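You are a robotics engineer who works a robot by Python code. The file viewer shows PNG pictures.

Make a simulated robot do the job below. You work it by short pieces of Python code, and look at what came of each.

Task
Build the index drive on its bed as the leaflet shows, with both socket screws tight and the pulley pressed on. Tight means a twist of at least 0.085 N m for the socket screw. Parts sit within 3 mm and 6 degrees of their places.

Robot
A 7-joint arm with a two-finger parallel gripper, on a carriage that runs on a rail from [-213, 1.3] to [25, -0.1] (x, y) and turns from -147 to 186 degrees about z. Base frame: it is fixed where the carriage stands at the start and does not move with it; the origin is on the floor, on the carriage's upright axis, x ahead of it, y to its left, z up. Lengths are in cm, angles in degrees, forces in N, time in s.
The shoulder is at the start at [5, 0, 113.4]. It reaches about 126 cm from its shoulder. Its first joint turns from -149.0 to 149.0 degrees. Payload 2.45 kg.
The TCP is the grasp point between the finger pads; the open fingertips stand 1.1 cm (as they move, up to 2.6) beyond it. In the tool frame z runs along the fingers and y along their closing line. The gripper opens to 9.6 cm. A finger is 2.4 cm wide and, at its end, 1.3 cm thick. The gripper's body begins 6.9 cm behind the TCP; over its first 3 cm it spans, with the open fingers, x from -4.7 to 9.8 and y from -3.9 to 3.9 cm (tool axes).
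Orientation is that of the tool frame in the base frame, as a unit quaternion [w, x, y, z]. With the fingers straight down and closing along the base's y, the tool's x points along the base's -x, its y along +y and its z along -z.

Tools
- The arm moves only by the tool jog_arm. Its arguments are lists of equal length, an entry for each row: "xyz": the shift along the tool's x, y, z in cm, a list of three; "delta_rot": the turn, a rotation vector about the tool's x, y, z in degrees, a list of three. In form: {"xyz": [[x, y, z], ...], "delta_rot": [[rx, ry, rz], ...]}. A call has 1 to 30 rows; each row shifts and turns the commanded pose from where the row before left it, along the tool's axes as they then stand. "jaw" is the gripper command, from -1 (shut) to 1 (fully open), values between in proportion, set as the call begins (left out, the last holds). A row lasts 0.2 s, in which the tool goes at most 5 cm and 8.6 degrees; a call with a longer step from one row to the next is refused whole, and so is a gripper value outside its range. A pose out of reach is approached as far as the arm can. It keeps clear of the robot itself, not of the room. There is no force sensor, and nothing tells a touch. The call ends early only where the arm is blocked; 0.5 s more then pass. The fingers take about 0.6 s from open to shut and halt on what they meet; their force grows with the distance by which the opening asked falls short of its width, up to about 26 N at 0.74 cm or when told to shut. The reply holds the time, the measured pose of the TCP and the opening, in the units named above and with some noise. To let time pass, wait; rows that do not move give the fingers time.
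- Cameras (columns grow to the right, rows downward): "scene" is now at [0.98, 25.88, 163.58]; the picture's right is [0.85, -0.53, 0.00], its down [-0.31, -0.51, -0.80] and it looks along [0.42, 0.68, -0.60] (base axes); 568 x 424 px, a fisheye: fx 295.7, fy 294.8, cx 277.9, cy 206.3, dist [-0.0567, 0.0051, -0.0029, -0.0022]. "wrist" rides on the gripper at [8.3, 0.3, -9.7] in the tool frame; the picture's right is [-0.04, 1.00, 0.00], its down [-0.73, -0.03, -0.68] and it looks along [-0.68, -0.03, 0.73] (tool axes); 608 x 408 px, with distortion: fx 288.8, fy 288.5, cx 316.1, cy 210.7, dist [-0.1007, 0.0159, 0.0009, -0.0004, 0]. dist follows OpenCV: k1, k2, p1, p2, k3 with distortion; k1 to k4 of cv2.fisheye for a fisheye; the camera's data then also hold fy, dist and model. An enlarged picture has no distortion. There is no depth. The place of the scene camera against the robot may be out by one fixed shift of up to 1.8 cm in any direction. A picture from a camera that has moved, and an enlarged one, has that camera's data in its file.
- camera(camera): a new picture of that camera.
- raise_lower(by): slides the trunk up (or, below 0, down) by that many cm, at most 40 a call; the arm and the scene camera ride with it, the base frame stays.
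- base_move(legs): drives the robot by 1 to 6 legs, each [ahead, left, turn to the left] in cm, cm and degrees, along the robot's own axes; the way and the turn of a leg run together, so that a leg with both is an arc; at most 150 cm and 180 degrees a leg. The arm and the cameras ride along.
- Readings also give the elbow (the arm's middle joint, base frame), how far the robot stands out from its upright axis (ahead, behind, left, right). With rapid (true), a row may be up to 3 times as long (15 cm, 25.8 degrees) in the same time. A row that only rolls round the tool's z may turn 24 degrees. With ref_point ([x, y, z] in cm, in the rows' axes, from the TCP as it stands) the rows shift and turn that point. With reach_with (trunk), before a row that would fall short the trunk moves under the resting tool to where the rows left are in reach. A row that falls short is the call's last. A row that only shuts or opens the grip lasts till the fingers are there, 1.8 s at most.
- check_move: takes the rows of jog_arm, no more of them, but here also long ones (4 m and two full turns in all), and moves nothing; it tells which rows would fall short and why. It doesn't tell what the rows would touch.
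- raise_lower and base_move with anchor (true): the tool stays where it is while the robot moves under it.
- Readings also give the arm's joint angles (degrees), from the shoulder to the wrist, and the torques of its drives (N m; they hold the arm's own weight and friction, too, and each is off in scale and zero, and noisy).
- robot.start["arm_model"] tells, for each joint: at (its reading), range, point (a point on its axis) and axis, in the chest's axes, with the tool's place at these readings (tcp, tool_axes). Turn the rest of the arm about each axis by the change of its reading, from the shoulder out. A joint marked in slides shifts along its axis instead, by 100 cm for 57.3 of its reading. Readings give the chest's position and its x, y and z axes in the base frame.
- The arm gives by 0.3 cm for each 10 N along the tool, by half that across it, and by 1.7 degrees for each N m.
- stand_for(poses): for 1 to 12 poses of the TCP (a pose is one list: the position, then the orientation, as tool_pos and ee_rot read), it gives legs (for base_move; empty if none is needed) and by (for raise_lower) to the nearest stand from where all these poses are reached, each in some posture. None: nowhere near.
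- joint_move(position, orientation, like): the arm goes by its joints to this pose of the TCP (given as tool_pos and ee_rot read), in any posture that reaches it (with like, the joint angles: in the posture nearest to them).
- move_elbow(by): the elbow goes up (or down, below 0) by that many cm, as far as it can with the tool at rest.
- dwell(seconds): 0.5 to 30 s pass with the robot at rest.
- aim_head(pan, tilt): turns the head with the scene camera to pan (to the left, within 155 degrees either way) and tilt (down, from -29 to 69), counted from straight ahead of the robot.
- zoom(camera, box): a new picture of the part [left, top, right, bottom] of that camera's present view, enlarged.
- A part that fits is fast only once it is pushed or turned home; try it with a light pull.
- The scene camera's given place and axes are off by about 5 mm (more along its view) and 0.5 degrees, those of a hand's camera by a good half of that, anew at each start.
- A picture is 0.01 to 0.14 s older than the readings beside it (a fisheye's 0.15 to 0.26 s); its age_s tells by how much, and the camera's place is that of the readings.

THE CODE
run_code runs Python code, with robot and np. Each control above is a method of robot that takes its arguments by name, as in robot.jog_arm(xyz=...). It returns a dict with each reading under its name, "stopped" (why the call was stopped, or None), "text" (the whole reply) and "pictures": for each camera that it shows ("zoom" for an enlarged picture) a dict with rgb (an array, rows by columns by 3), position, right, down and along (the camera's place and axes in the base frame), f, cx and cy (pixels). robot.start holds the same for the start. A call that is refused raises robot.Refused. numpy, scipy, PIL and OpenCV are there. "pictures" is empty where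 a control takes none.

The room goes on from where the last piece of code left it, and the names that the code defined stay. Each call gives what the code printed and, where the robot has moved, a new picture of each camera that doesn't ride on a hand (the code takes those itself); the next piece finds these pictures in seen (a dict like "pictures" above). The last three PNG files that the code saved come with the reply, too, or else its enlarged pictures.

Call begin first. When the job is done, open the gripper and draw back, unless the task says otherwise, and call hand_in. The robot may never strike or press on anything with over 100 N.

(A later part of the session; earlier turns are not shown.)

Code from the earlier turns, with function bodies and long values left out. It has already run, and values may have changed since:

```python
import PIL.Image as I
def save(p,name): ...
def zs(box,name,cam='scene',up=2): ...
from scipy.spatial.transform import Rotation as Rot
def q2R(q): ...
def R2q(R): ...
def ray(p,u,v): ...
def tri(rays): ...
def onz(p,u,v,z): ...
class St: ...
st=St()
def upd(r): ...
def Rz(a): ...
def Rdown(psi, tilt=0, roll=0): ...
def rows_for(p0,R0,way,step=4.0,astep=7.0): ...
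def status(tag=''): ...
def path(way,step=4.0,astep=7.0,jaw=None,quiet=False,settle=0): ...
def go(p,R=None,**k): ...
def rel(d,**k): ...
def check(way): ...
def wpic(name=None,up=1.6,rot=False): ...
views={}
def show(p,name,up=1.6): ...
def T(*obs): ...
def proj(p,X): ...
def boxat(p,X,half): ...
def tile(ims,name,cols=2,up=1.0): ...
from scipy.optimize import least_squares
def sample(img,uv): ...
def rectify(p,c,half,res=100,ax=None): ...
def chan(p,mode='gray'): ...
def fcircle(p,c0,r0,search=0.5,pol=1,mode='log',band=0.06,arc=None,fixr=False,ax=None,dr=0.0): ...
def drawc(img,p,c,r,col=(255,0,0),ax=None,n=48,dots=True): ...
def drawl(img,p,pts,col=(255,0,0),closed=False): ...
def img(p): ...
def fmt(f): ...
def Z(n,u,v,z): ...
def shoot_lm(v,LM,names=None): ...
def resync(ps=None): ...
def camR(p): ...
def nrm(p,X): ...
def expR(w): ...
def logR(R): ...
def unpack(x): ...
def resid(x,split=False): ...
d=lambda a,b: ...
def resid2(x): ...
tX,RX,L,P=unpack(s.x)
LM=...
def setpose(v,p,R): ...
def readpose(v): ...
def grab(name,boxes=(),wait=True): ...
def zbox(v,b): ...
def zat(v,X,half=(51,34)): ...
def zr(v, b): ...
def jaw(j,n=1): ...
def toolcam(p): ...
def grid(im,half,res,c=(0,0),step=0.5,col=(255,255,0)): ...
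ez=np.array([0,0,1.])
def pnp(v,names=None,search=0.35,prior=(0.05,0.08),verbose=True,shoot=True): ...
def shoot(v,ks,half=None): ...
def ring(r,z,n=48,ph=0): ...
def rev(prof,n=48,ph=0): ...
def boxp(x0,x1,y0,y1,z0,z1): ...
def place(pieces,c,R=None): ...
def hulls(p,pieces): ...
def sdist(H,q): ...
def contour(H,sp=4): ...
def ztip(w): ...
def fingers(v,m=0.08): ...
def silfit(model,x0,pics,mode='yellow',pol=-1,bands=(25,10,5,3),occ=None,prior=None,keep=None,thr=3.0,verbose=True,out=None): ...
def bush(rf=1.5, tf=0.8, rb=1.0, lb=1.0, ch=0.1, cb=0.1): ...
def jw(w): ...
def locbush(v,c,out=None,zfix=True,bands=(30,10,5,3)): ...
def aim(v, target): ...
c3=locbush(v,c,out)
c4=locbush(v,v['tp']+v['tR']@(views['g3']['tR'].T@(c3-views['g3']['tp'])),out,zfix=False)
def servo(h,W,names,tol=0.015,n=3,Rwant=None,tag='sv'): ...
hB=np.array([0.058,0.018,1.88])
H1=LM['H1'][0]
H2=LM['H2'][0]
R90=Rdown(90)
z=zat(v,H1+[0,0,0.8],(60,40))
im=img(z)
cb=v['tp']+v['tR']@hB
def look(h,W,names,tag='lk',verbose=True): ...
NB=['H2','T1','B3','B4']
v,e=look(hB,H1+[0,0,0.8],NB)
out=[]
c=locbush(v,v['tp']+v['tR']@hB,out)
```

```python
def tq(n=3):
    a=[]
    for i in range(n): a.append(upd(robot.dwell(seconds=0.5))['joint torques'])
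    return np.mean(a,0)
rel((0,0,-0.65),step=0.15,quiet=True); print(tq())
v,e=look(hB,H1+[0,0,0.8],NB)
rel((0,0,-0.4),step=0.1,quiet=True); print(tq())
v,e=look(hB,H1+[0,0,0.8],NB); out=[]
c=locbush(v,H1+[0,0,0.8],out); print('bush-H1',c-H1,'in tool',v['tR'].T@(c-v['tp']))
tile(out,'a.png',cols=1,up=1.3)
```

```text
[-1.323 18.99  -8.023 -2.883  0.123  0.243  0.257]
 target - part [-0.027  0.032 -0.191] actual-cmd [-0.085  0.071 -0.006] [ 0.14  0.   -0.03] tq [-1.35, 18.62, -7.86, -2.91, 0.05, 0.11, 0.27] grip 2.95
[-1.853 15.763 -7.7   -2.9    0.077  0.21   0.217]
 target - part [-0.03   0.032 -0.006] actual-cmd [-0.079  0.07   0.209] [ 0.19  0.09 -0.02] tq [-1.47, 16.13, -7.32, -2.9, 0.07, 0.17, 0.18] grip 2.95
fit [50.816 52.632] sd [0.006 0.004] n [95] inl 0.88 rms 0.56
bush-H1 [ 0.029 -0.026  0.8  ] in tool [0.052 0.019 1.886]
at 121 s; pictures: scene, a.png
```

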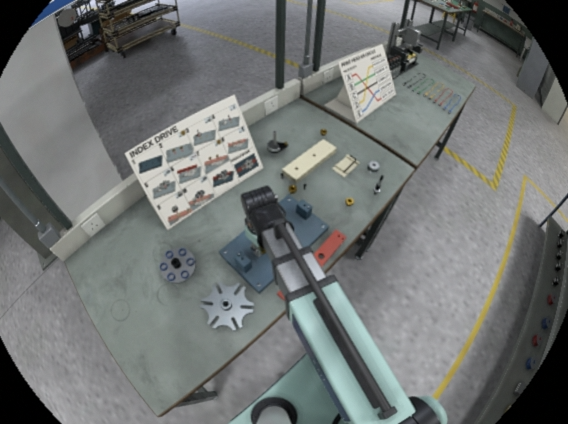

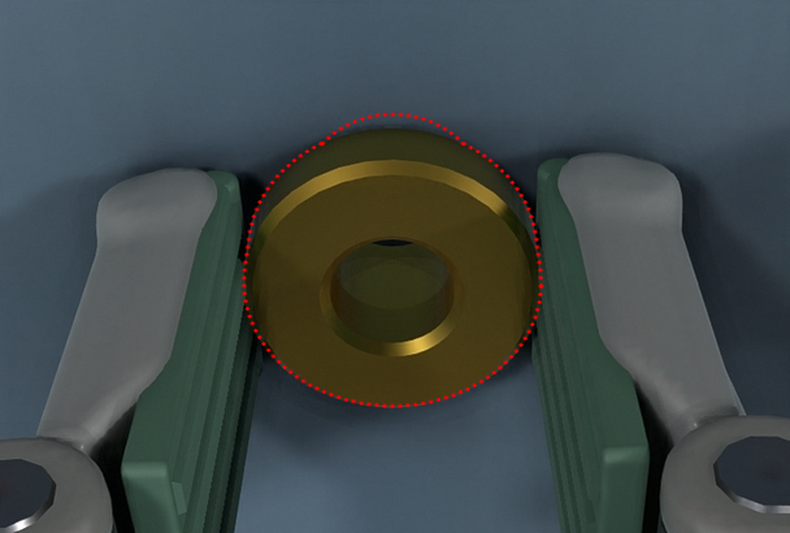

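```python
rel((0,0,0.2),quiet=True); jaw(jw(4.2)); rel((0,0,2),step=1,quiet=True); rel((0,0,4),quiet=True)
v=grab('chk'); pnp(v,['H2','T1','B3','B4','T2']); out=[]; c=locbush(v,H1+[0,0,0.8],out,zfix=False); print('bush-H1',c-H1)
st.cp=st.cp+np.array([-0.04,0.04,-0.02]); st.cR=expR(np.radians([0.14,0,-0.04]))@st.cR
path([((H1[0],H1[1],100),R90),((85.15,44.78,100),R90),((85.15,44.78,92),R90)],jaw=jw(4.6))
v=grab('g'); c=locbush(v,(85.15,44.78,87.055),out); print('in tool',v['tR'].T@(c-v['tp']))
tile(out+[v['full']],'a.png')
```

```text
pnp chk ['H2', 'T1', 'B4'] vs read [-0.008  0.032 -0.021] [0.01 0.02 0.06] vs cmd [-0.076  0.07  -0.063] [ 0.18  0.04 -0.03] maxres 1.1
fit [50.815 52.633 88.263] sd [0.003 0.009 0.022] n [180] inl 0.98 rms 0.41
bush-H1 [ 0.029 -0.024  0.81 ]
 t 127.4 p [85.31 44.92 92.19] err [0.16 0.14 0.19] aerr [ 0.16 -0.    0.  ] grip 4.62 q [-38.7, 84.5, 7.5, 7.5, 0.0, -84.5, -51.2] tq [-1.48, 23.2, -5.92, -1.62, 0.01, 0.27, 0.19] 
fit [85.084 44.842] sd [0.003 0.003] n [179] inl 0.97 rms 0.55
in tool [-0.029  0.133  5.102]
at 128 s; pictures: scene, a.png
```

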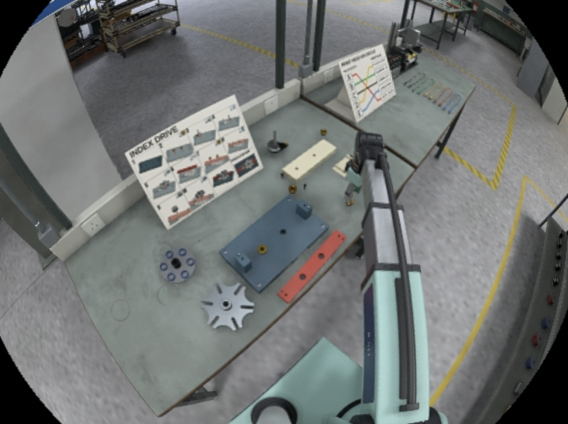

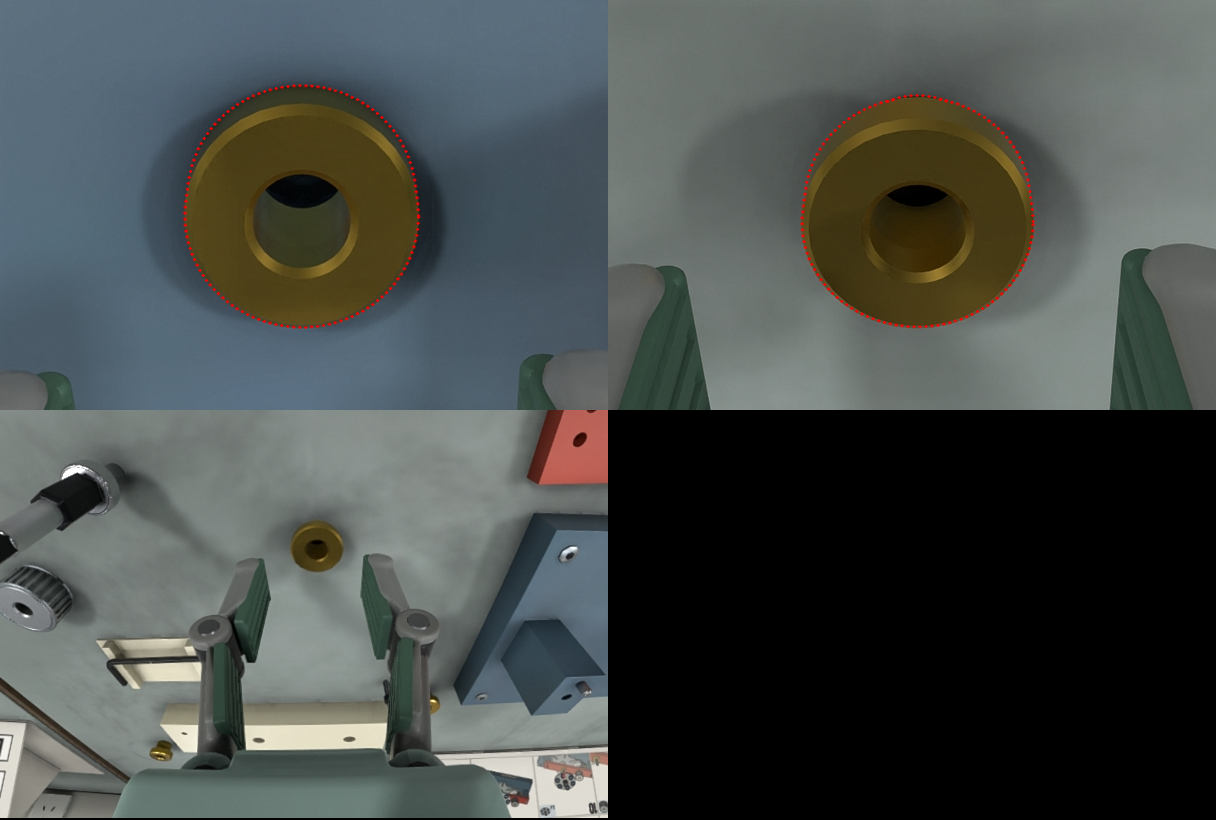

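```python
def intool(v,c): return v['tR'].T@(np.array(c)-v['tp'])
go(aim(v,(c[0]+0.02,c[1],88.9)),step=1.5,jaw=jw(4.0))
print(jaw(-1))
out=[]; v=grab('g3'); c3=locbush(v,c,out); h1=intool(v,c3); print('in tool',h1)
rel((0,0,2),step=1,quiet=True); rel((0,0,9),quiet=True)
go((H2[0],H2[1],100),R90); go(H2+[0,0,2.0+1.2]-R90@h1)
v=grab('g4'); pnp(v,['H2','T1','T2','B3','B4']); c4=locbush(v,v['tp']+v['tR']@h1,out,zfix=False); h2=intool(v,c4); print('in tool',h2)
tile(out+[v['full']],'a.png')
```

```text
t 128.9 p [85.03 44.79 88.78] err [-0.011 -0.031  0.037] aerr [ 0.16 -0.    0.  ] grip 4.02 q [-38.8, 81.9, 7.6, 7.6, 0.0, -81.8, -51.1] tq [-1.38, 23.13, -7.35, -2.89, 0.08, 0.37, 0.19] 
2.97
fit [85.025 44.836] sd [0.008 0.005] n [120] inl 0.78 rms 0.83
in tool [0.006 0.019 1.699]
 t 134.0 p [ 59.8   52.66 100.06] err [0.018 0.051 0.06 ] aerr [ 0.16 -0.16 -0.16] grip 2.97 q [-59.9, 91.0, 4.3, 4.3, 0.0, -90.9, -29.9] tq [-0.95, 19.58, -1.16, 2.49, 0.18, 0.22, 0.25] 
 t 134.8 p [59.61 52.59 92.4 ] err [-0.191 -0.025  0.047] aerr [ 0.16 -0.    0.  ] grip 2.97 q [-60.0, 83.8, 4.4, 4.4, 0.0, -83.7, -29.9] tq [-1.52, 20.0, -6.31, -2.13, 0.1, 0.27, 0.16] 
pnp g4 ['T2', 'B3', 'B4'] vs read [0.015 0.024 0.009] [0.01 0.04 0.01] vs cmd [-0.172 -0.044  0.073] [ 0.14  0.04 -0.  ] maxres 0.7
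fit [59.613 52.623 90.656] sd [0.004 0.013 0.02 ] n [122] inl 1.00 rms 0.44
in tool [-0.047  0.015  1.771]
at 135 s; pictures: scene, a.png
```

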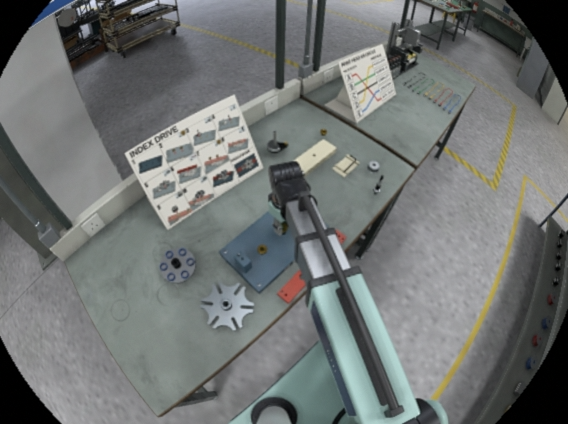

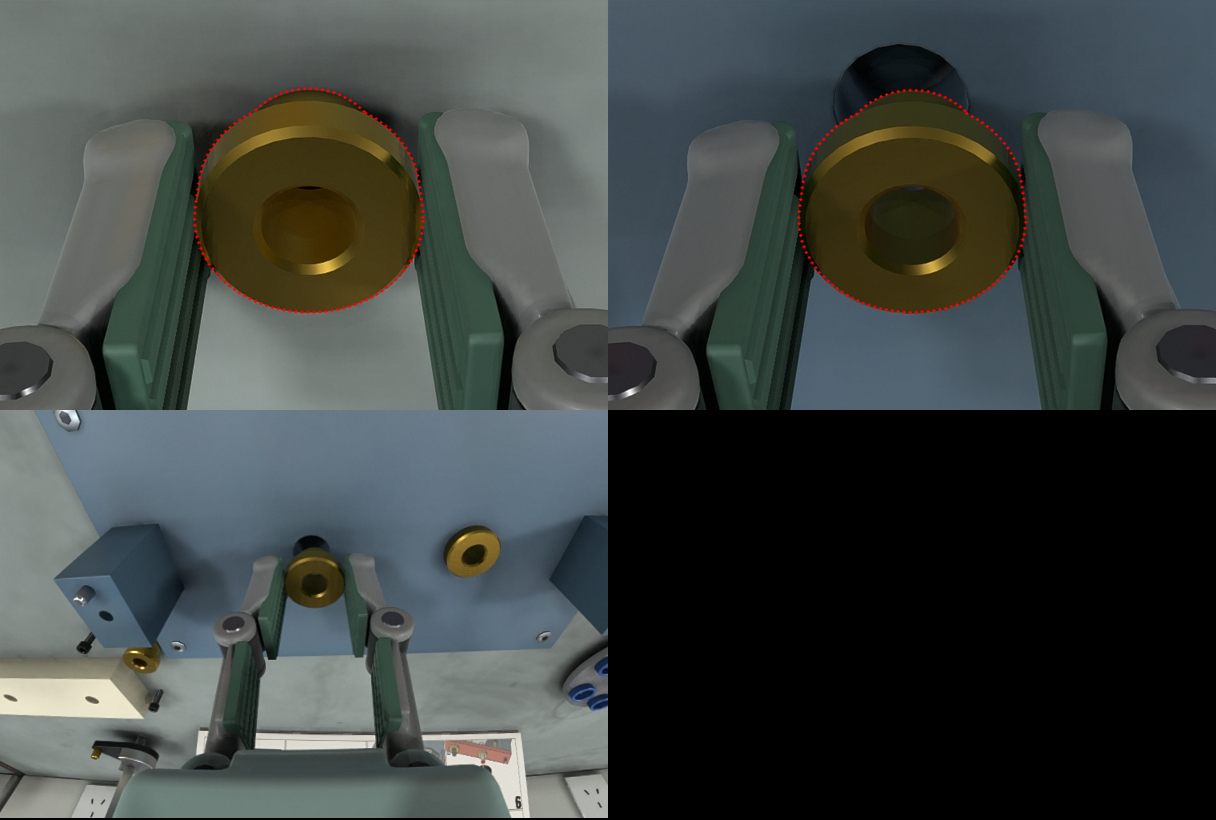

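```python
hB=np.array([0.002,0.016,1.70]); NB=['T2','B3','B4']
def servo(h,W,names,tol=0.025,n=4,tag='sv',gain=1.0,ztol=0.1):
    for i in range(n+1):
        v=grab(tag); ob=pnp(v,names,verbose=False)
        e=np.array(W)-(v['tp']+v['tR']@np.array(h))
        print(' servo err',e,'ang',np.degrees(logR(v['tR']@st.cR.T)).round(2),list(ob))
        if i==n or (np.linalg.norm(e[:2])<tol and abs(e[2])<ztol): break
        rel(e*(1 if i==0 else gain),quiet=True)
    return v,e
rel((0.17,0,-0.8),step=0.4,quiet=True)
v,e=servo(hB,H2+[0,0,2.3],NB,gain=0.8)
if np.linalg.norm(e[:2])<0.05:
    rel((0,0,-0.7),step=0.15,quiet=True); v,e=look(hB,H2+[0,0,0.8],NB)
    if abs(v['tp'][2]-v['cp'][2])<0.2:
        rel((0,0,e[2]-0.12),step=0.15,quiet=True); print(tq()); v,e=look(hB,H2+[0,0,0.8],NB)
out=[]; c=locbush(v,v['tp']+v['tR']@hB,out); print('bush-H2',c-H2)
tile(out,'a.png',cols=1)
```

```text
servo err [-0.164  0.036 -0.111] ang [0.16 0.07 0.04] ['T2', 'B3', 'B4']
 servo err [ 0.067 -0.031  0.   ] ang [ 0.12  0.04 -0.01] ['T2', 'B3', 'B4']
 servo err [-0.012  0.033  0.024] ang [0.16 0.04 0.  ] ['T2', 'B3', 'B4']
 servo err [-0.007  0.034  0.021] ang [ 0.16  0.04 -0.01] ['T2', 'B3', 'B4']
 servo err [-0.068 -0.036 -0.017] ang [0.15 0.06 0.03] ['T2', 'B3', 'B4']
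fit [59.853 52.648] sd [0.005 0.004] n [121] inl 0.93 rms 0.57
bush-H2 [0.071 0.039 2.317]
at 141 s; pictures: scene, a.png
```

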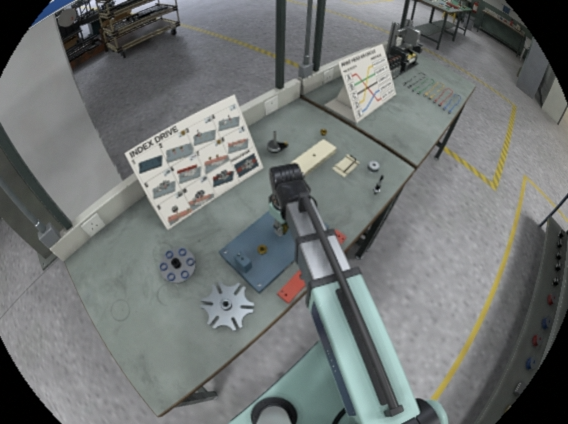

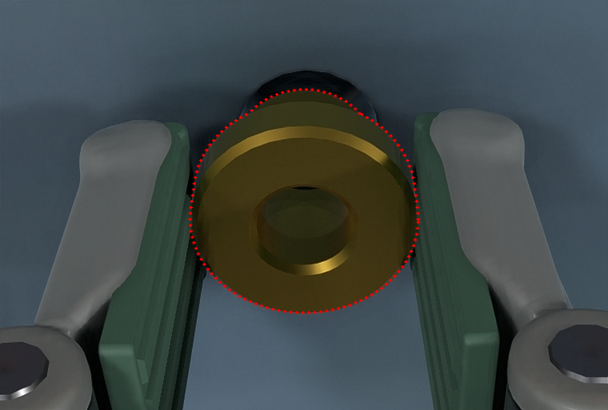

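```python
rel((0,0,0.6),step=0.15,quiet=True)
az=np.arctan2(st.cp[1]+0.24,st.cp[0]-29.24); er=np.array([np.cos(az),np.sin(az),0]); et=np.array([-np.sin(az),np.cos(az),0]); Bm=np.stack([er,et,ez])
def meas(names=NB,wait=True):
    v=grab('t',wait=wait); pnp(v,names,verbose=False); return v['tp']
p0=meas(); c0=st.cp.copy(); print('start off',Bm@(p0-c0))
def tst(d,step,lab=''):
    rel(Bm.T@np.array(d,float),step=step,quiet=True); p=meas()
    print(lab,'d',d,'step',step,'cmd',Bm@(st.cp-c0),'act',Bm@(p-p0),'off',Bm@(p-st.cp))
for d in [(0,0.04,0)]*4+[(0,-0.04,0)]*4+[(0.04,0,0)]*4+[(-0.04,0,0)]*4: tst(d,1)
```

```text
start off [-0.033 -0.027  0.043]
 d (0, 0.04, 0) step 1 cmd [-0.    0.04  0.  ] act [ 0.038  0.09  -0.031] off [0.005 0.022 0.012]
 d (0, 0.04, 0) step 1 cmd [-0.    0.08  0.  ] act [ 0.038  0.087 -0.032] off [ 0.005 -0.021  0.011]
 d (0, 0.04, 0) step 1 cmd [-0.    0.12  0.  ] act [ 0.036  0.087 -0.032] off [ 0.003 -0.06   0.011]
 d (0, 0.04, 0) step 1 cmd [-0.    0.16  0.  ] act [-0.01   0.175 -0.07 ] off [-0.043 -0.012 -0.028]
 d (0, -0.04, 0) step 1 cmd [-0.    0.12  0.  ] act [-0.008  0.177 -0.068] off [-0.041  0.03  -0.026]
 d (0, -0.04, 0) step 1 cmd [-0.    0.08  0.  ] act [-0.054  0.099 -0.08 ] off [-0.087 -0.008 -0.037]
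 d (0, -0.04, 0) step 1 cmd [-0.    0.04  0.  ] act [-0.056  0.099 -0.076] off [-0.089  0.032 -0.034]
 d (0, -0.04, 0) step 1 cmd [0. 0. 0.] act [-0.075 -0.003  0.001] off [-0.108 -0.03   0.043]
 d (0.04, 0, 0) step 1 cmd [0.04 0.   0.  ] act [-0.071 -0.002 -0.001] off [-0.144 -0.029  0.042]
 d (0.04, 0, 0) step 1 cmd [0.08 0.   0.  ] act [ 0.027 -0.034 -0.024] off [-0.086 -0.062  0.019]
 d (0.04, 0, 0) step 1 cmd [0.12 0.   0.  ] act [ 0.051  0.072 -0.045] off [-0.102  0.045 -0.002]
 d (0.04, 0, 0) step 1 cmd [0.16 0.   0.  ] act [ 0.048  0.071 -0.043] off [-0.145  0.044 -0.   ]
 d (-0.04, 0, 0) step 1 cmd [0.12 0.   0.  ] act [ 0.051  0.068 -0.042] off [-0.102  0.04   0.   ]
 d (-0.04, 0, 0) step 1 cmd [0.08 0.   0.  ] act [ 0.048  0.071 -0.042] off [-0.065  0.043  0.   ]
 d (-0.04, 0, 0) step 1 cmd [0.04 0.   0.  ] act [ 0.05   0.069 -0.042] off [-0.023  0.042  0.001]
 d (-0.04, 0, 0) step 1 cmd [0. 0. 0.] act [ 0.049  0.07  -0.043] off [ 0.016  0.043 -0.   ]
at 156 s; pictures: scene, 632_zoom.png, 633_zoom.png, 634_zoom.png
```

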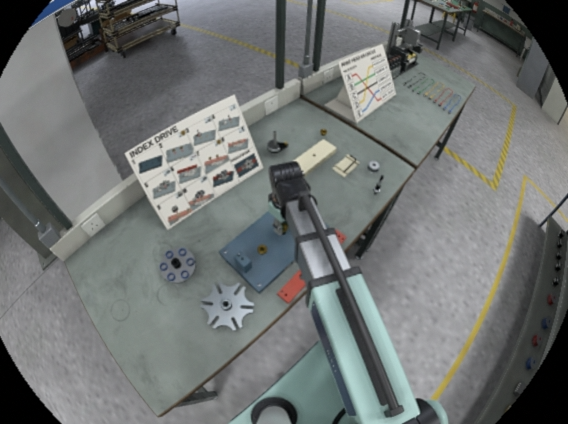

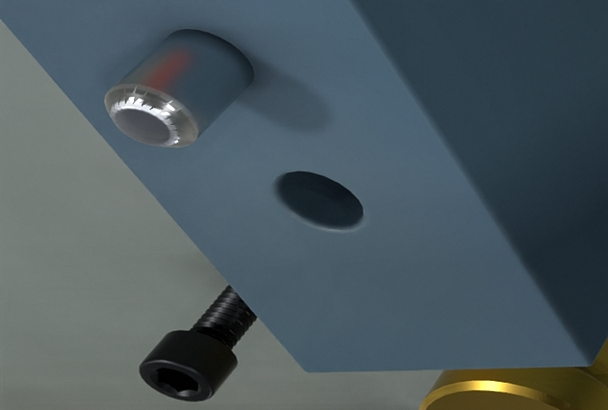

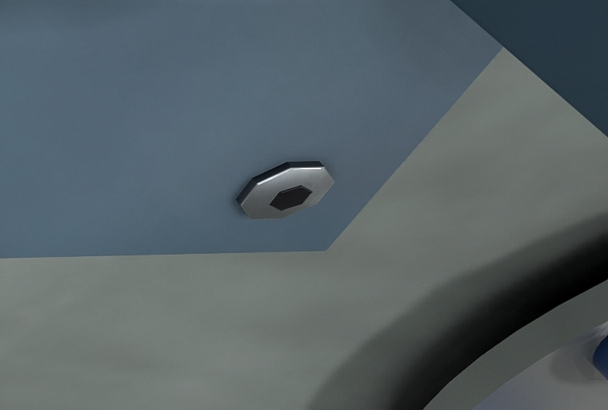

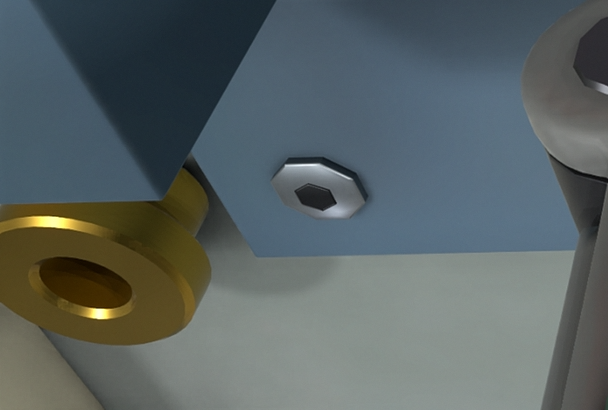

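```python
def tiny(): I.new('RGB',(8,8)).save('t.png')
def wshift(d,quiet=True):
    # shift the TCP sideways by d by turning about the wrist centre
    zt=st.cR[:,2]; Lw=21.66; w=np.cross(zt,np.array(d,float))/Lw
    Wc=st.cp-Lw*zt; R=expR(w)@st.cR
    return go(Wc+Lw*R[:,2],R,quiet=quiet)
p0=meas(); c0=st.cp.copy(); print('start off',Bm@(p0-c0))
for d in [(0,0.02,0)]*4+[(0,-0.02,0)]*4+[(0.02,0,0)]*4+[(-0.02,0,0)]*4:
    wshift(Bm.T@np.array(d)); p=meas()
    print('d',d,'cmd',Bm@(st.cp-c0),'act',Bm@(p-p0),'read',Bm@(st.p-p0),st.last['joint angles'])
tiny()
```

```text
start off [0.017 0.042 0.001]
d (0, 0.02, 0) cmd [-0.    0.02  0.  ] act [-0.093  0.024 -0.025] read [-0.181 -0.037  0.151] [-59.9, 83.5, 4.4, 4.4, 0.0, -83.4, -30.0]
d (0, 0.02, 0) cmd [-0.    0.04  0.  ] act [-0.091  0.023 -0.024] read [-0.181 -0.037  0.151] [-59.9, 83.5, 4.4, 4.4, 0.0, -83.4, -30.0]
d (0, 0.02, 0) cmd [-0.    0.06  0.  ] act [-0.092  0.023 -0.023] read [-0.181 -0.037  0.151] [-59.9, 83.5, 4.4, 4.4, 0.0, -83.4, -30.0]
d (0, 0.02, 0) cmd [-0.    0.08  0.  ] act [-0.096  0.023 -0.023] read [-0.19  -0.042  0.151] [-59.9, 83.5, 4.4, 4.4, 0.0, -83.4, -30.0]
d (0, -0.02, 0) cmd [-0.    0.06  0.  ] act [-0.092  0.022 -0.023] read [-0.181 -0.037  0.151] [-59.9, 83.5, 4.4, 4.4, 0.0, -83.4, -30.0]
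d (0, -0.02, 0) cmd [-0.    0.04  0.  ] act [-0.093  0.023 -0.023] read [-0.181 -0.037  0.151] [-59.9, 83.5, 4.4, 4.4, 0.0, -83.4, -30.0]
d (0, -0.02, 0) cmd [0.   0.02 0.  ] act [-0.094  0.023 -0.023] read [-0.181 -0.037  0.151] [-59.9, 83.5, 4.4, 4.4, 0.0, -83.4, -30.0]
d (0, -0.02, 0) cmd [-0.  0.  0.] act [-0.093  0.022 -0.024] read [-0.181 -0.037  0.151] [-59.9, 83.5, 4.4, 4.4, 0.0, -83.4, -30.0]
d (0.02, 0, 0) cmd [0.02 0.   0.  ] act [-0.018 -0.103 -0.047] read [-0.022 -0.153 -0.119] [-59.8, 83.5, 4.4, 4.4, 0.0, -83.4, -30.1]
d (0.02, 0, 0) cmd [0.04 0.   0.  ] act [-0.016 -0.1   -0.047] read [-0.013 -0.148 -0.119] [-59.8, 83.5, 4.4, 4.4, 0.0, -83.4, -30.1]
d (0.02, 0, 0) cmd [0.06 0.   0.  ] act [-0.018 -0.101 -0.047] read [-0.013 -0.148 -0.119] [-59.8, 83.5, 4.4, 4.4, 0.0, -83.4, -30.1]
d (0.02, 0, 0) cmd [0.08 0.   0.  ] act [-0.017 -0.099 -0.047] read [-0.013 -0.148 -0.119] [-59.8, 83.5, 4.4, 4.4, 0.0, -83.4, -30.1]
d (-0.02, 0, 0) cmd [0.06 0.   0.  ] act [-0.018 -0.103 -0.046] read [-0.022 -0.153 -0.119] [-59.8, 83.5, 4.4, 4.4, 0.0, -83.4, -30.1]
d (-0.02, 0, 0) cmd [0.04 0.   0.  ] act [-0.017 -0.101 -0.048] read [-0.013 -0.148 -0.119] [-59.8, 83.5, 4.4, 4.4, 0.0, -83.4, -30.1]
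d (-0.02, 0, 0) cmd [0.02 0.   0.  ] act [-0.017 -0.101 -0.047] read [-0.013 -0.148 -0.119] [-59.8, 83.5, 4.4, 4.4, 0.0, -83.4, -30.1]
d (-0.02, 0, 0) cmd [0. 0. 0.] act [-0.017 -0.104 -0.048] read [-0.008 -0.157 -0.119] [-59.8, 83.5, 4.4, 4.4, 0.0, -83.4, -30.1]
at 170 s; pictures: scene, t.png
```

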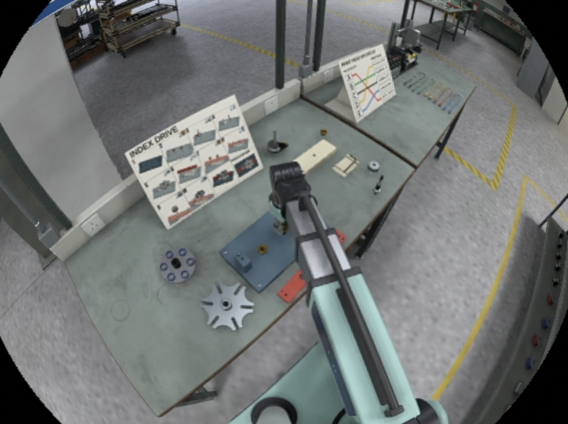

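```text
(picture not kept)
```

```python
def pnp(v,names=None,search=0.35,prior=(0.05,0.08),verbose=True,shoot=True):
    if shoot: shoot_lm(v,LM,names)
    p0,R0=readpose(v); setpose(v,p0,R0); obs={}
    for k,zp in v['lm'].items():
        c,r=LM[k]; f=fcircle(zp,c,r,search=search)
        if f is not None and f['inl']>0.75 and abs(f['r']/r-1)<0.06 and f['con']>8: obs[k]=(nrm(zp,f['c']),f['r'])
    def rs(x):
        p=p0+x[:3]; R=expR(x[3:])@R0; Rc=R@RX; pc=p+R@tX; a=[]
        for k,(n,_) in obs.items():
            d=Rc.T@(LM[k][0]-pc); a+=list((d[:2]/d[2]-n)*1500/0.6)
        return np.array(a+list(x[:3]/prior[0])+list(np.degrees(x[3:])/prior[1]))
    s=least_squares(rs,np.zeros(6),loss='soft_l1',f_scale=2)
    setpose(v,p0+s.x[:3],expR(s.x[3:])@R0); v['sd']=np.sqrt(np.diag(np.linalg.inv(s.jac.T@s.jac)))[:3]; v['obs']=obs
    if verbose: print('pnp',v['name'],list(obs),'vs read',s.x[:3],np.degrees(s.x[3:]).round(2),'vs cmd',v['tp']-v['cp'],np.degrees(logR(v['tR']@v['cR'].T)).round(2),'sd',v['sd'],'maxres',np.abs(s.fun[:-6]).max().round(1) if obs else None)
    return obs
def rep(lab):
    p=meas(); v=views['t']; print(lab,'off',Bm@(p-st.cp),'ang',(Bm@np.degrees(logR(v['tR']@v['cR'].T))).round(2),'readoff',Bm@(st.p-st.cp),st.last['time'])
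rep('start'); print(views['t']['sd'])
upd(robot.dwell(seconds=6)); rep('dwell')
jaw(-1,3); rep('zero rows')
for dz,stp in [(0.3,.15),(0.3,.15),(0.6,.15),(-0.3,.15),(-0.3,.15),(-0.6,.15),(0.6,.05),(-0.6,.05),(0.1,.1),(0.1,.1),(-0.1,.1),(-0.1,.1)]:
    rel((0,0,dz),step=stp,quiet=True); rep('dz %g %g'%(dz,stp))
tiny()
```

```text
start off [-0.003 -0.056 -0.045] ang [ 0.1  -0.09 -0.  ] readoff [ 0.004 -0.106 -0.118] 170.6
[0.019 0.008 0.011]
dwell off [-0.002 -0.057 -0.045] ang [ 0.11 -0.09 -0.  ] readoff [ 0.004 -0.106 -0.118] 177.1
zero rows off [-0.004 -0.056 -0.044] ang [ 0.1 -0.1 -0. ] readoff [ 0.004 -0.106 -0.118] 178.3
dz 0.3 0.15 off [-0.068 -0.043  0.017] ang [ 0.1  -0.11 -0.01] readoff [-0.015 -0.013  0.072] 179.6
dz 0.3 0.15 off [-0.067 -0.036 -0.029] ang [ 0.07 -0.08 -0.03] readoff [-0.072  0.046  0.022] 180.8
dz 0.6 0.15 off [-0.057 -0.043 -0.034] ang [ 0.09 -0.11 -0.  ] readoff [-0.094 -0.117 -0.028] 182.3
dz -0.3 0.15 off [-0.048 -0.052  0.012] ang [ 0.12 -0.09  0.02] readoff [ 0.046 -0.059  0.012] 183.5
dz -0.3 0.15 off [-0.054 -0.042  0.051] ang [ 0.08 -0.09 -0.02] readoff [-0.034 -0.14   0.092] 184.6
dz -0.6 0.15 off [-0.062 -0.038  0.036] ang [ 0.09 -0.12 -0.03] readoff [-0.093 -0.058  0.062] 186.3
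dz 0.6 0.05 off [-0.031 -0.043  0.001] ang [ 0.06 -0.13 -0.04] readoff [-0.096 -0.072  0.042] 189.3
dz -0.6 0.05 off [-0.058 -0.049  0.046] ang [ 0.09 -0.08 -0.  ] readoff [ 0.043 -0.153  0.042] 192.3
dz 0.1 0.1 off [-0.076 -0.037  0.007] ang [ 0.1  -0.11 -0.01] readoff [-0.031  0.035  0.032] 193.5
dz 0.1 0.1 off [-0.069 -0.04  -0.012] ang [ 0.11 -0.1  -0.  ] readoff [-0.094 -0.117  0.122] 194.5
dz -0.1 0.1 off [-0.06  -0.045 -0.041] ang [ 0.13 -0.1   0.03] readoff [-0.064 -0.088 -0.128] 195.6
dz -0.1 0.1 off [-0.06  -0.043  0.061] ang [ 0.12 -0.09  0.02] readoff [-0.064 -0.088 -0.018] 196.3
at 196 s; pictures: scene, t.png
```

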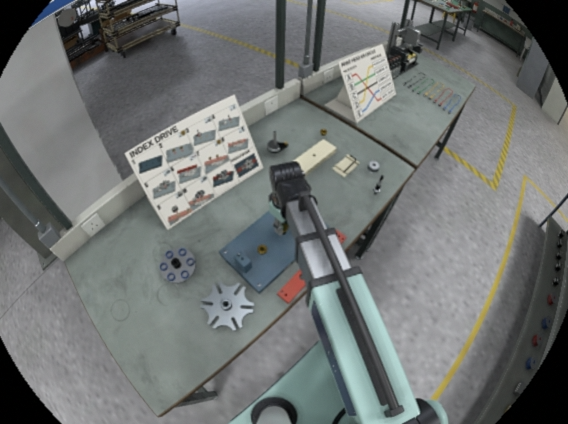

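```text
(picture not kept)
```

```python
def basis():
    az=np.arctan2(st.cp[1]+0.24,st.cp[0]-29.24); return np.stack([[np.cos(az),np.sin(az),0],[-np.sin(az),np.cos(az),0],[0,0,1.]])
def fine(d,det=(0.3,0.3,0.3),R=None):
    tgt=st.cp+np.array(d,float); o=basis().T@np.array(det)
    xyz,rot,p,R_=rows_for(st.cp,st.cR,[(tgt+o,R)],step=0.5)
    x2,r2,p,R_=rows_for(p,R_,[(tgt+o*[0,0,1],None),(tgt,None)],step=0.15)
    z=[[0,0,0]]
    r=upd(robot.jog_arm(xyz=xyz+z+x2,delta_rot=rot+z+r2))
    if r['stopped']: print(r['text']); resync(); raise RuntimeError('stopped')
    st.cp=p; st.cR=R_
for d in [(0,0,0),(0,0.02,0),(0,0.02,0),(0,0.02,0),(0,0.02,0),(0,-0.04,0),(0.02,0,0),(0.02,0,0),(0.02,0,0),(-0.04,-0.04,0)]:
    fine(Bm.T@np.array(d,float)); rep(str(d))
tiny()
```

```text
(0, 0, 0) off [-0.038 -0.044  0.036] ang [ 0.13 -0.1   0.03] readoff [-0.042 -0.087 -0.048] 198.7
(0, 0.02, 0) off [-0.036 -0.09   0.022] ang [ 0.13 -0.09  0.03] readoff [-0.035 -0.138 -0.068] 201.1
(0, 0.02, 0) off [-0.05  -0.089  0.004] ang [ 0.11 -0.11  0.  ] readoff [-0.109 -0.05   0.052] 203.6
(0, 0.02, 0) off [-0.063 -0.078  0.009] ang [ 0.08 -0.09 -0.03] readoff [-0.111 -0.048  0.042] 206.0
(0, 0.02, 0) off [-0.056 -0.093  0.045] ang [ 0.07 -0.1  -0.03] readoff [-0.102 -0.063  0.082] 208.4
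(0, -0.04, 0) off [-0.083 -0.132  0.046] ang [ 0.07 -0.13 -0.04] readoff [-0.124 -0.105  0.082] 210.6
(0.02, 0, 0) off [-0.085 -0.146  0.033] ang [ 0.08 -0.11 -0.03] readoff [-0.047 -0.153  0.032] 213.0
(0.02, 0, 0) off [-0.109 -0.219 -0.014] ang [ 0.13 -0.12  0.02] readoff [-0.076 -0.216 -0.008] 215.5
(0.02, 0, 0) off [-0.075 -0.197  0.031] ang [ 0.11 -0.09  0.  ] readoff [-0.048 -0.199  0.032] 217.9
(-0.04, -0.04, 0) off [-0.098 -0.196  0.039] ang [ 0.08 -0.12 -0.04] readoff [-0.157 -0.142  0.022] 220.1
at 220 s; pictures: scene, t.png
```

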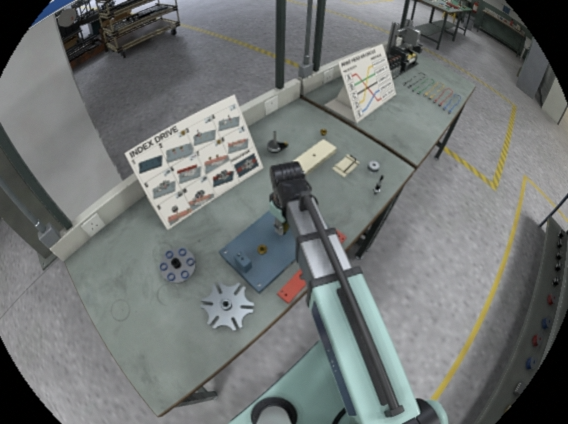

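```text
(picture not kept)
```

```python
def servo(h,W,names,tol=0.025,n=6,tag='sv',ztol=0.12,det=(0.3,0.3,0.3)):
    for i in range(n+1):
        v=grab(tag); ob=pnp(v,names,verbose=False)
        e=np.array(W)-(v['tp']+v['tR']@np.array(h))
        print(' servo err',e,'ang',np.degrees(logR(v['tR']@st.cR.T)).round(2),list(ob))
        st.cp=v['tp'].copy()
        if i==n or (np.linalg.norm(e[:2])<tol and abs(e[2])<ztol): break
        fine(e,det)
    return v,e
v,e=servo(hB,H2+[0,0,2.35],NB)
if np.linalg.norm(e[:2])<0.04:
    rel((0,0,-0.75),step=0.15,quiet=True); v,e=look(hB,H2+[0,0,0.8],NB)
    if abs(v['tp'][2]-v['cp'][2])<0.15:
        rel((0,0,e[2]-0.08),step=0.15,quiet=True); print(tq()); v,e=look(hB,H2+[0,0,0.8],NB)
out=[]; c=locbush(v,v['tp']+v['tR']@hB,out); print('bush-H2',c-H2)
tile(out,'a.png',cols=1)
```

```text
servo err [-0.172  0.091 -0.618] ang [ 0.13  0.   -0.05] ['T2', 'B3', 'B4']
 servo err [-0.051  0.05   0.089] ang [0.14 0.05 0.01] ['T2', 'B3', 'B4']
 servo err [ 0.035 -0.049 -0.091] ang [0.16 0.08 0.04] ['T2', 'B3', 'B4']
 servo err [-0.     0.009 -0.011] ang [ 0.1  -0.   -0.06] ['T2', 'B3', 'B4']
 target - part [-0.034 -0.017 -0.766] actual-cmd [ 0.035  0.024 -0.045] [0.16 0.04 0.01] tq [-0.91, 20.73, -6.56, -2.61, -0.01, 0.14, 0.25] grip 2.97
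[-1.273 18.637 -7.26  -3.07   0.083  0.073  0.197]
 target - part [-0.012  0.003 -0.052] actual-cmd [0.013 0.006 0.087] [ 0.11  0.04 -0.03] tq [-1.49, 18.81, -7.14, -3.13, 0.04, 0.12, 0.22] grip 2.97
fit [59.795 52.608] sd [0.007 0.005] n [91] inl 0.86 rms 0.63
bush-H2 [ 0.012 -0.001  0.852]
at 233 s; pictures: scene, a.png
```

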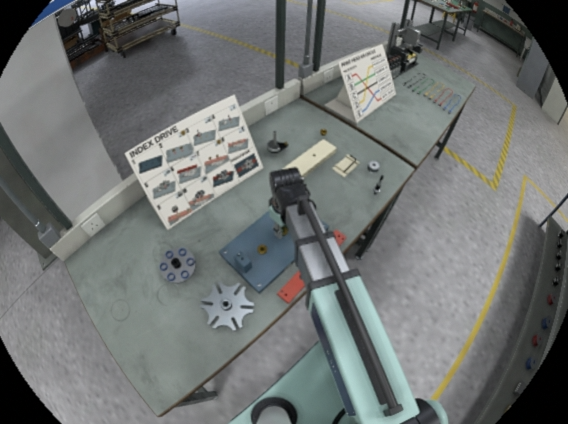

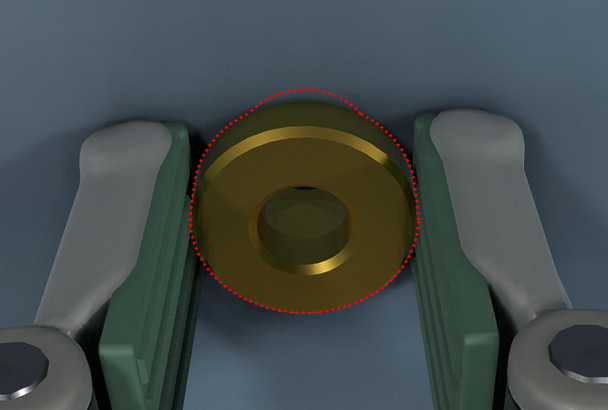

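```python
rel((0,0,0.12),quiet=True); jaw(jw(4.2)); rel((0,0,2),step=1,quiet=True); rel((0,0,4),quiet=True)
v=grab('chk'); pnp(v,['T1','B3','B4','T2']); out=[]; c=locbush(v,H2+[0,0,0.8],out,zfix=False); print('bush-H2',c-H2); BH2=c.copy()
c=locbush(v,H1+[0,0,0.8],out,zfix=False); print('bush-H1',c-H1); BH1=c.copy()
st.cp=v['tp'].copy(); st.cR=expR(np.radians([0.12,0.03,-0.02]))@st.cR
way=[((60,52,104),R90),((84,68,102),R90)]
print(check(way)); path(way,jaw=1)
v=grab('d1'); shoot(v,['sc2']); z1=zat(v,(85.5,81,89),(90,75))
go((76,76,102),Rdown(30)); v2=grab('d2'); z2=zat(v2,(85.5,81,90),(110,90))
tile([v['full'],z1,v2['full'],z2],'a.png')
```

```text
pnp chk ['T2', 'B3', 'B4'] vs read [0.009 0.007 0.019] [0.05 0.   0.  ] vs cmd [-0.049 -0.043 -0.054] [ 0.08  0.06 -0.02] sd [0.019 0.009 0.013] maxres 0.4
fit [59.797 52.636 88.26 ] sd [0.003 0.01  0.022] n [180] inl 0.98 rms 0.43
bush-H2 [0.014 0.027 0.806]
fit [50.799 52.64  88.245] sd [0.012 0.011 0.023] n [164] inl 0.98 rms 0.44
bush-H1 [ 0.013 -0.017  0.791]
every row is in reach
 t 239.0 p [ 84.01  68.17 102.09] err [0.01 0.17 0.09] aerr [-0.49 -0.16  0.  ] grip 9.61 q [-51.3, 92.0, 11.9, 11.9, -0.4, -92.1, -38.6] tq [-0.94, 28.2, -1.61, 2.24, -0.02, 0.28, 0.13] 
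 t 241.8 p [ 76.1   76.14 101.88] err [ 0.1   0.14 -0.12] aerr [-0.58 -0.04  0.02] grip 9.61 q [-58.5, 91.9, 12.5, 12.5, -0.4, -92.2, 28.4] tq [-1.17, 29.43, -0.54, 2.55, 0.08, 0.08, 0.3]
at 242 s; pictures: scene, a.png
```

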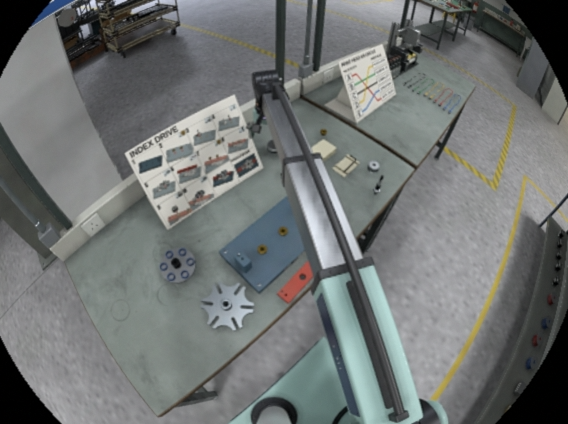

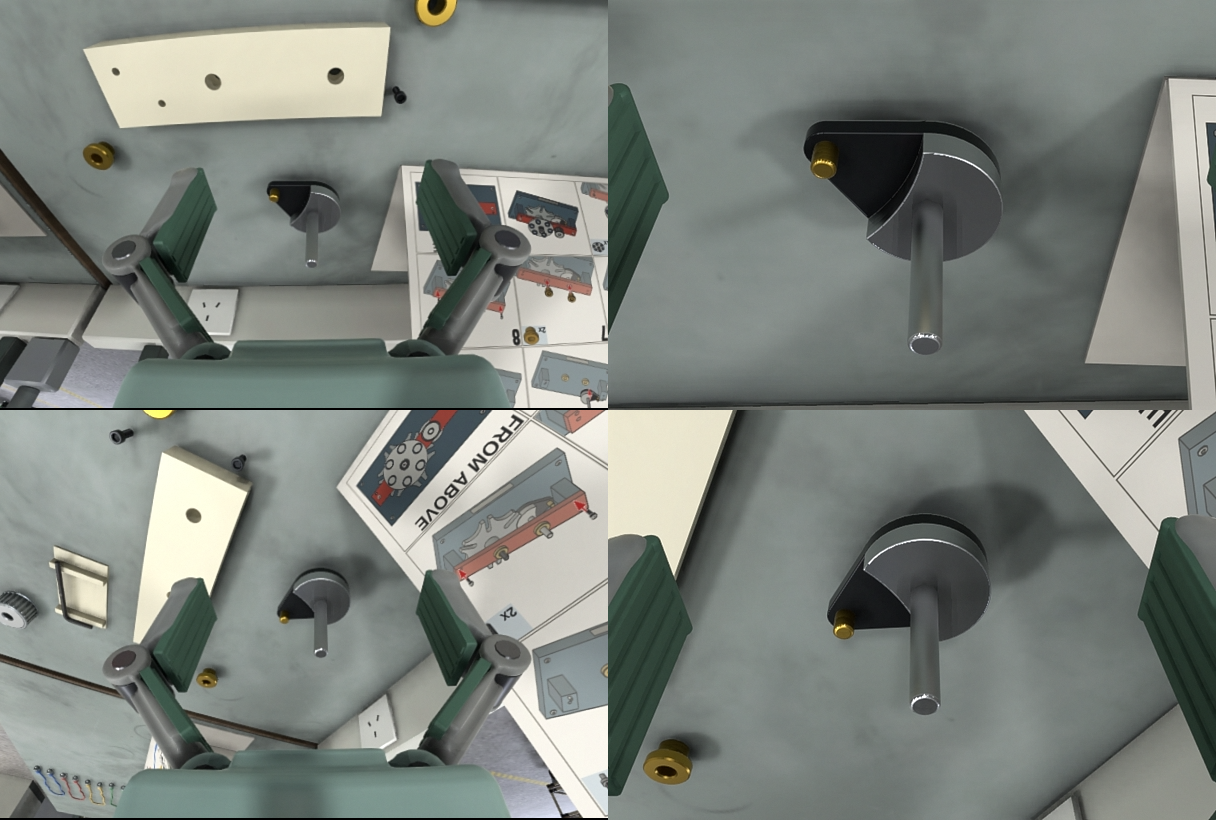

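```python
def sync(v): st.cp=v['tp'].copy(); st.cR=v['tR'].copy()
sync(v2)
d1,d2=views['d1'],views['d2']
print('top',tri([ray(z1,926-608,345),ray(z2,925-608,706-410)]))
print('pin',tri([ray(z1,824-608,170),ray(z2,843-608,633-410)]))
print('corner',tri([ray(z1,922-608,152),ray(z2,863-608,567-410)]))
za=zat(d2,(85.05,81.1,93.5),(51,34)); zb=zat(d2,(86.3,80.8,88.5),(66,44))
go((84,70,102),R90); d3=grab('d3'); sync(d3); zc=zat(d3,(85.05,81.1,93.5),(51,34)); zd=zat(d3,(86.3,80.8,88.5),(66,44))
tile([za,zb,zc,zd],'a.png')
```

```text
top (array([84.875, 81.291, 95.63 ]), [0.009606671439701866, 0.009606671439741126])
pin (array([88.759, 79.007, 89.046]), [0.0168671237605827, 0.016867123760585946])
corner (array([84.948, 78.314, 88.882]), [0.0920812530783863, 0.0920812530783954])
 t 244.7 p [ 83.93  69.91 102.15] err [-0.07 -0.09  0.15] aerr [-0.   -0.   -0.24] grip 9.61 q [-51.9, 92.0, 12.3, 12.3, -0.1, -92.0, -37.8] tq [-0.96, 29.33, -0.74, 2.47, 0.05, 0.22, 0.22]
at 245 s; pictures: scene, a.png
```

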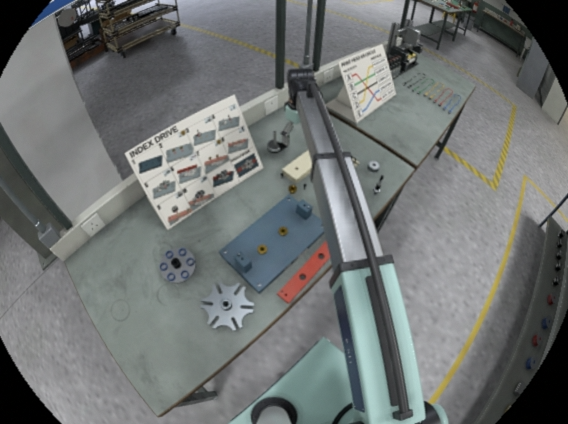

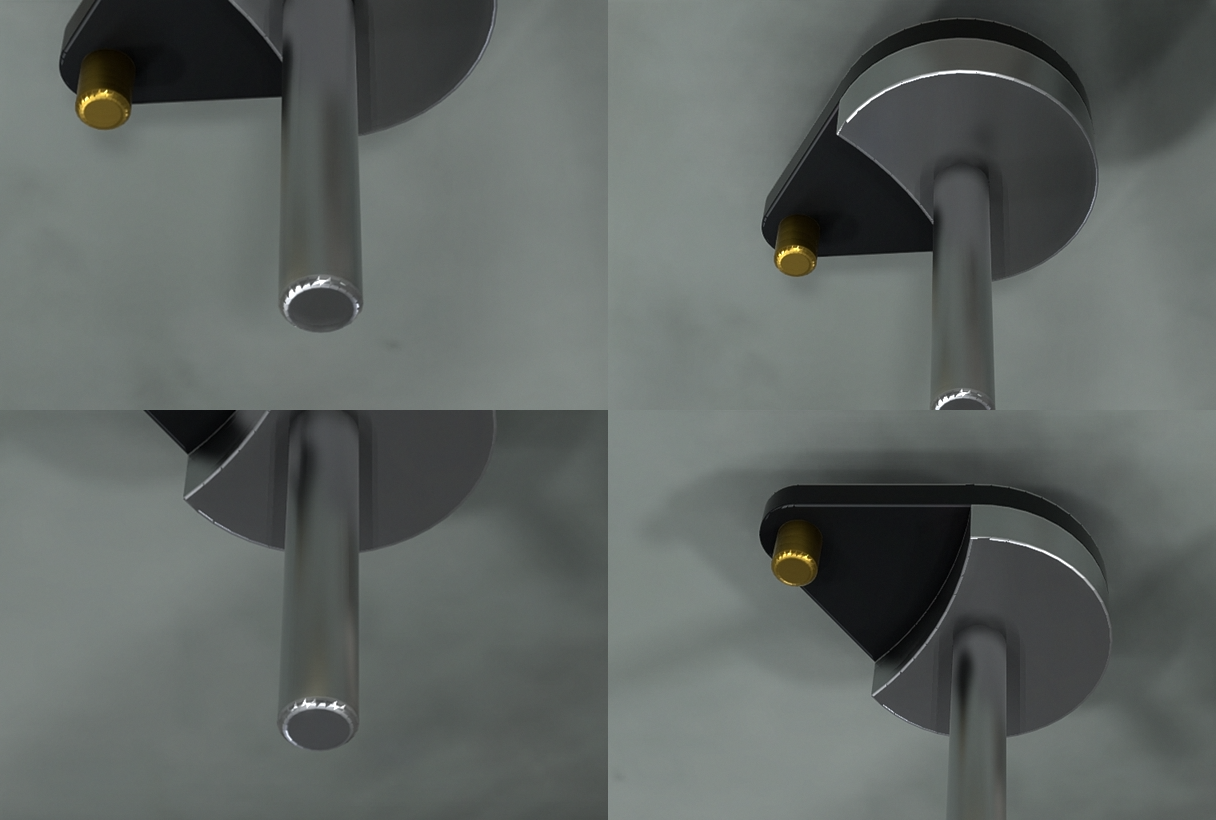

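```python
def arcp(r,z,a0,a1,n=40,c=(0,0)):
    t=np.radians(np.linspace(a0,a1,n)); return np.stack([c[0]+r*np.cos(t),c[1]+r*np.sin(t),np.full(n,z)],1)
def driver(rs=0.6,rd=3.0,zd=-6.8,za=-7.8,zb=-8.5,ra=0.7,zp=-6.6,rp=0.45,L=4.5):  # origin: top of the shaft, pin along +x
    return [rev([(rs-0.1,0),(rs,-0.1),(rs,zd)],32),
            np.vstack([arcp(rd,zd,60,300),arcp(rd,za,60,300)]),
            np.vstack([arcp(rd,z_,58,302) for z_ in (za,zb)]+[arcp(ra,z_,-60,60,12,(L,0)) for z_ in (za,zb)]),
            rev([(rp-0.08,zp),(rp,zp-0.08),(rp,za)],24)+[L,0,0]]
def Rx(a): return Rot.from_euler('x',a,degrees=True).as_matrix()
def Ry(a): return Rot.from_euler('y',a,degrees=True).as_matrix()
out=[]
x=silfit(lambda x:place(driver(*x[4:10]),x[:3],Rz(x[3]*10)),[84.875,81.29,95.63,-3.04,0.6,3.0,-6.8,-7.8,-8.5,0.7],[za,zb,zc,zd],mode='log',pol=0,thr=1.5,bands=(15,8,4,3),out=out,prior=[9,9,9,9,9,9,9,.3,9,9])
tile(out,'a.png'); xD=x
```

```text
fit [84.816 81.243 95.689 -3.011  0.591  2.934 -6.577 -7.783 -8.645  0.881] sd [0.002 0.003 0.008 0.012 0.002 0.006 0.015 0.013 0.014 0.008] n [248, 294, 210, 259] inl 0.90 rms 0.57
at 245 s; pictures: a.png
```

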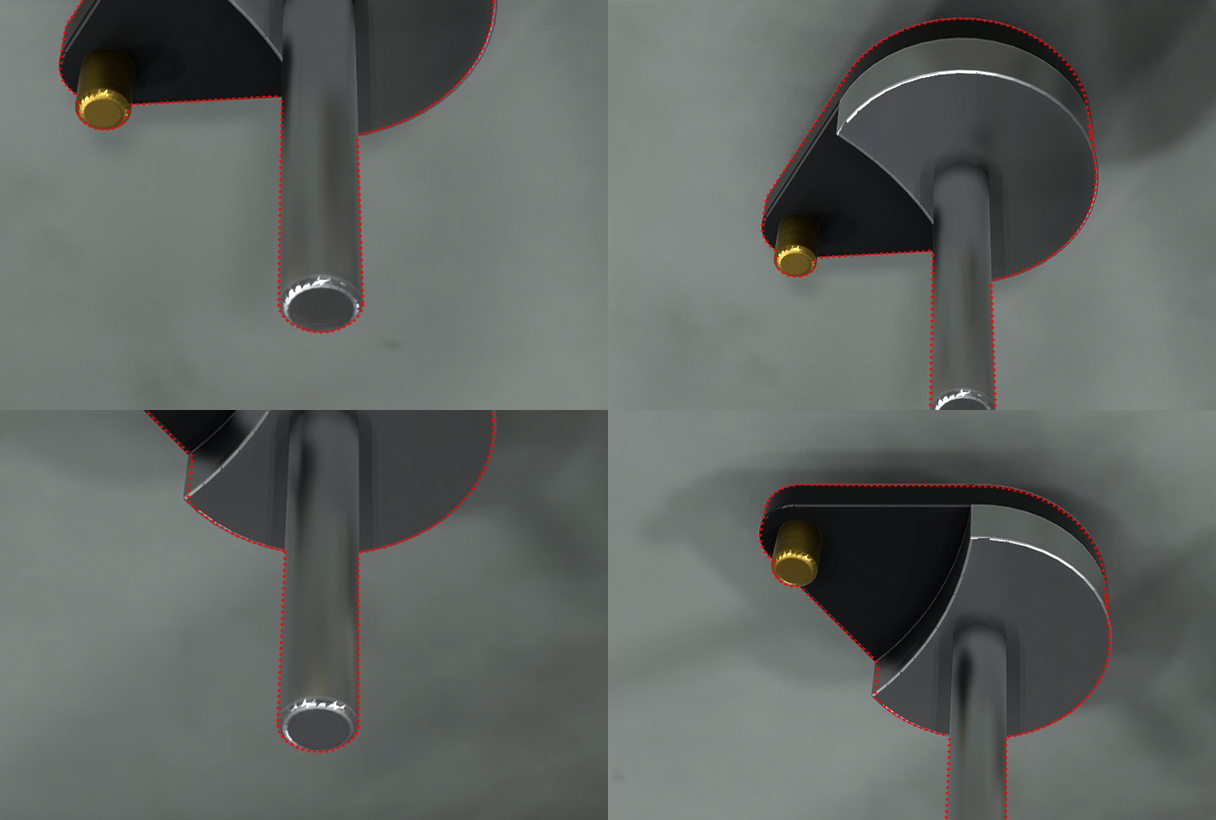

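```python
DRV=driver(0.593,2.934,-6.58,-7.8,-8.62,0.88)
R60=Rdown(60); cD=np.array([84.816,81.243,95.665])
def locdrv(v,c,ang,out=None,tilt=False,zfix=True,bands=(25,10,5,3),R0=np.eye(3),occ=True):
    c=np.array(c); zs_=[zat(v,c+R0@np.array([0,0,-1.8]),(75,60)),zat(v,c+R0@Rz(ang)@np.array([1.0,0,-7.6]),(85,62))]
    oc=[fingers(v)]*2 if occ else None
    if not tilt:
        x=silfit(lambda x:place(DRV,x[:3],R0@Rz(x[3]*10)),[*c,ang/10],zs_,mode='log',pol=0,thr=1.5,bands=bands,out=out,occ=oc,prior=[9,9,0.001 if zfix else 9,9]); return x[:3],x[3]*10
    x=silfit(lambda x:place(DRV,x[:3],expR([x[4]/10,x[5]/10,0])@R0@Rz(x[3]*10)),[*c,ang/10,0,0],zs_,mode='log',pol=0,thr=1.5,bands=bands,out=out,occ=oc,prior=[9,9,0.001 if zfix else 9,9,9,9]); return x[:3],x[3]*10,np.degrees(x[4:6]/10)
way=[((cD[0],cD[1],102),R60),((cD[0],cD[1],99.5),R60)]
print(check(way+[((cD[0],cD[1],94.6),R60)])); path(way,jaw=jw(4.0))
v=grab('g'); sync(v); out=[]; c,a=locdrv(v,cD,-30.1,out); print(intool(v,c))
go((c[0],c[1],94.66),R60,step=1.0)
v=grab('g'); sync(v); c,a=locdrv(v,c,a,out); print(intool(v,c))
tile(out,'a.png')
```

```text
every row is in reach
 t 246.9 p [84.81 81.26 99.57] err [-0.006  0.017  0.07 ] aerr [0.2  0.11 0.  ] grip 4.06 q [-55.6, 90.3, 15.1, 15.1, 0.1, -90.2, -4.3] tq [-0.83, 31.98, -1.61, 1.81, 0.24, 0.44, 0.15] 
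fit [84.979 81.393 95.186 -2.9  ] sd [0.006 0.01  0.023 0.014] n [191, 255] inl 0.76 rms 0.75
[-0.197 -0.049  4.294]
 t 248.9 p [85.07 81.43 94.72] err [0.091 0.037 0.06 ] aerr [-0.24 -0.27  0.  ] grip 4.06 q [-55.7, 87.5, 15.2, 15.2, -0.3, -87.5, -4.3] tq [-2.21, 32.72, -3.41, 0.31, 0.02, 0.24, 0.22] 
fit [84.989 81.377 95.477 -2.9  ] sd [0.005 0.008 0.018 0.016] n [140, 209] inl 0.68 rms 0.73
[ 0.019  0.012 -0.73 ]
at 249 s; pictures: scene, a.png
```

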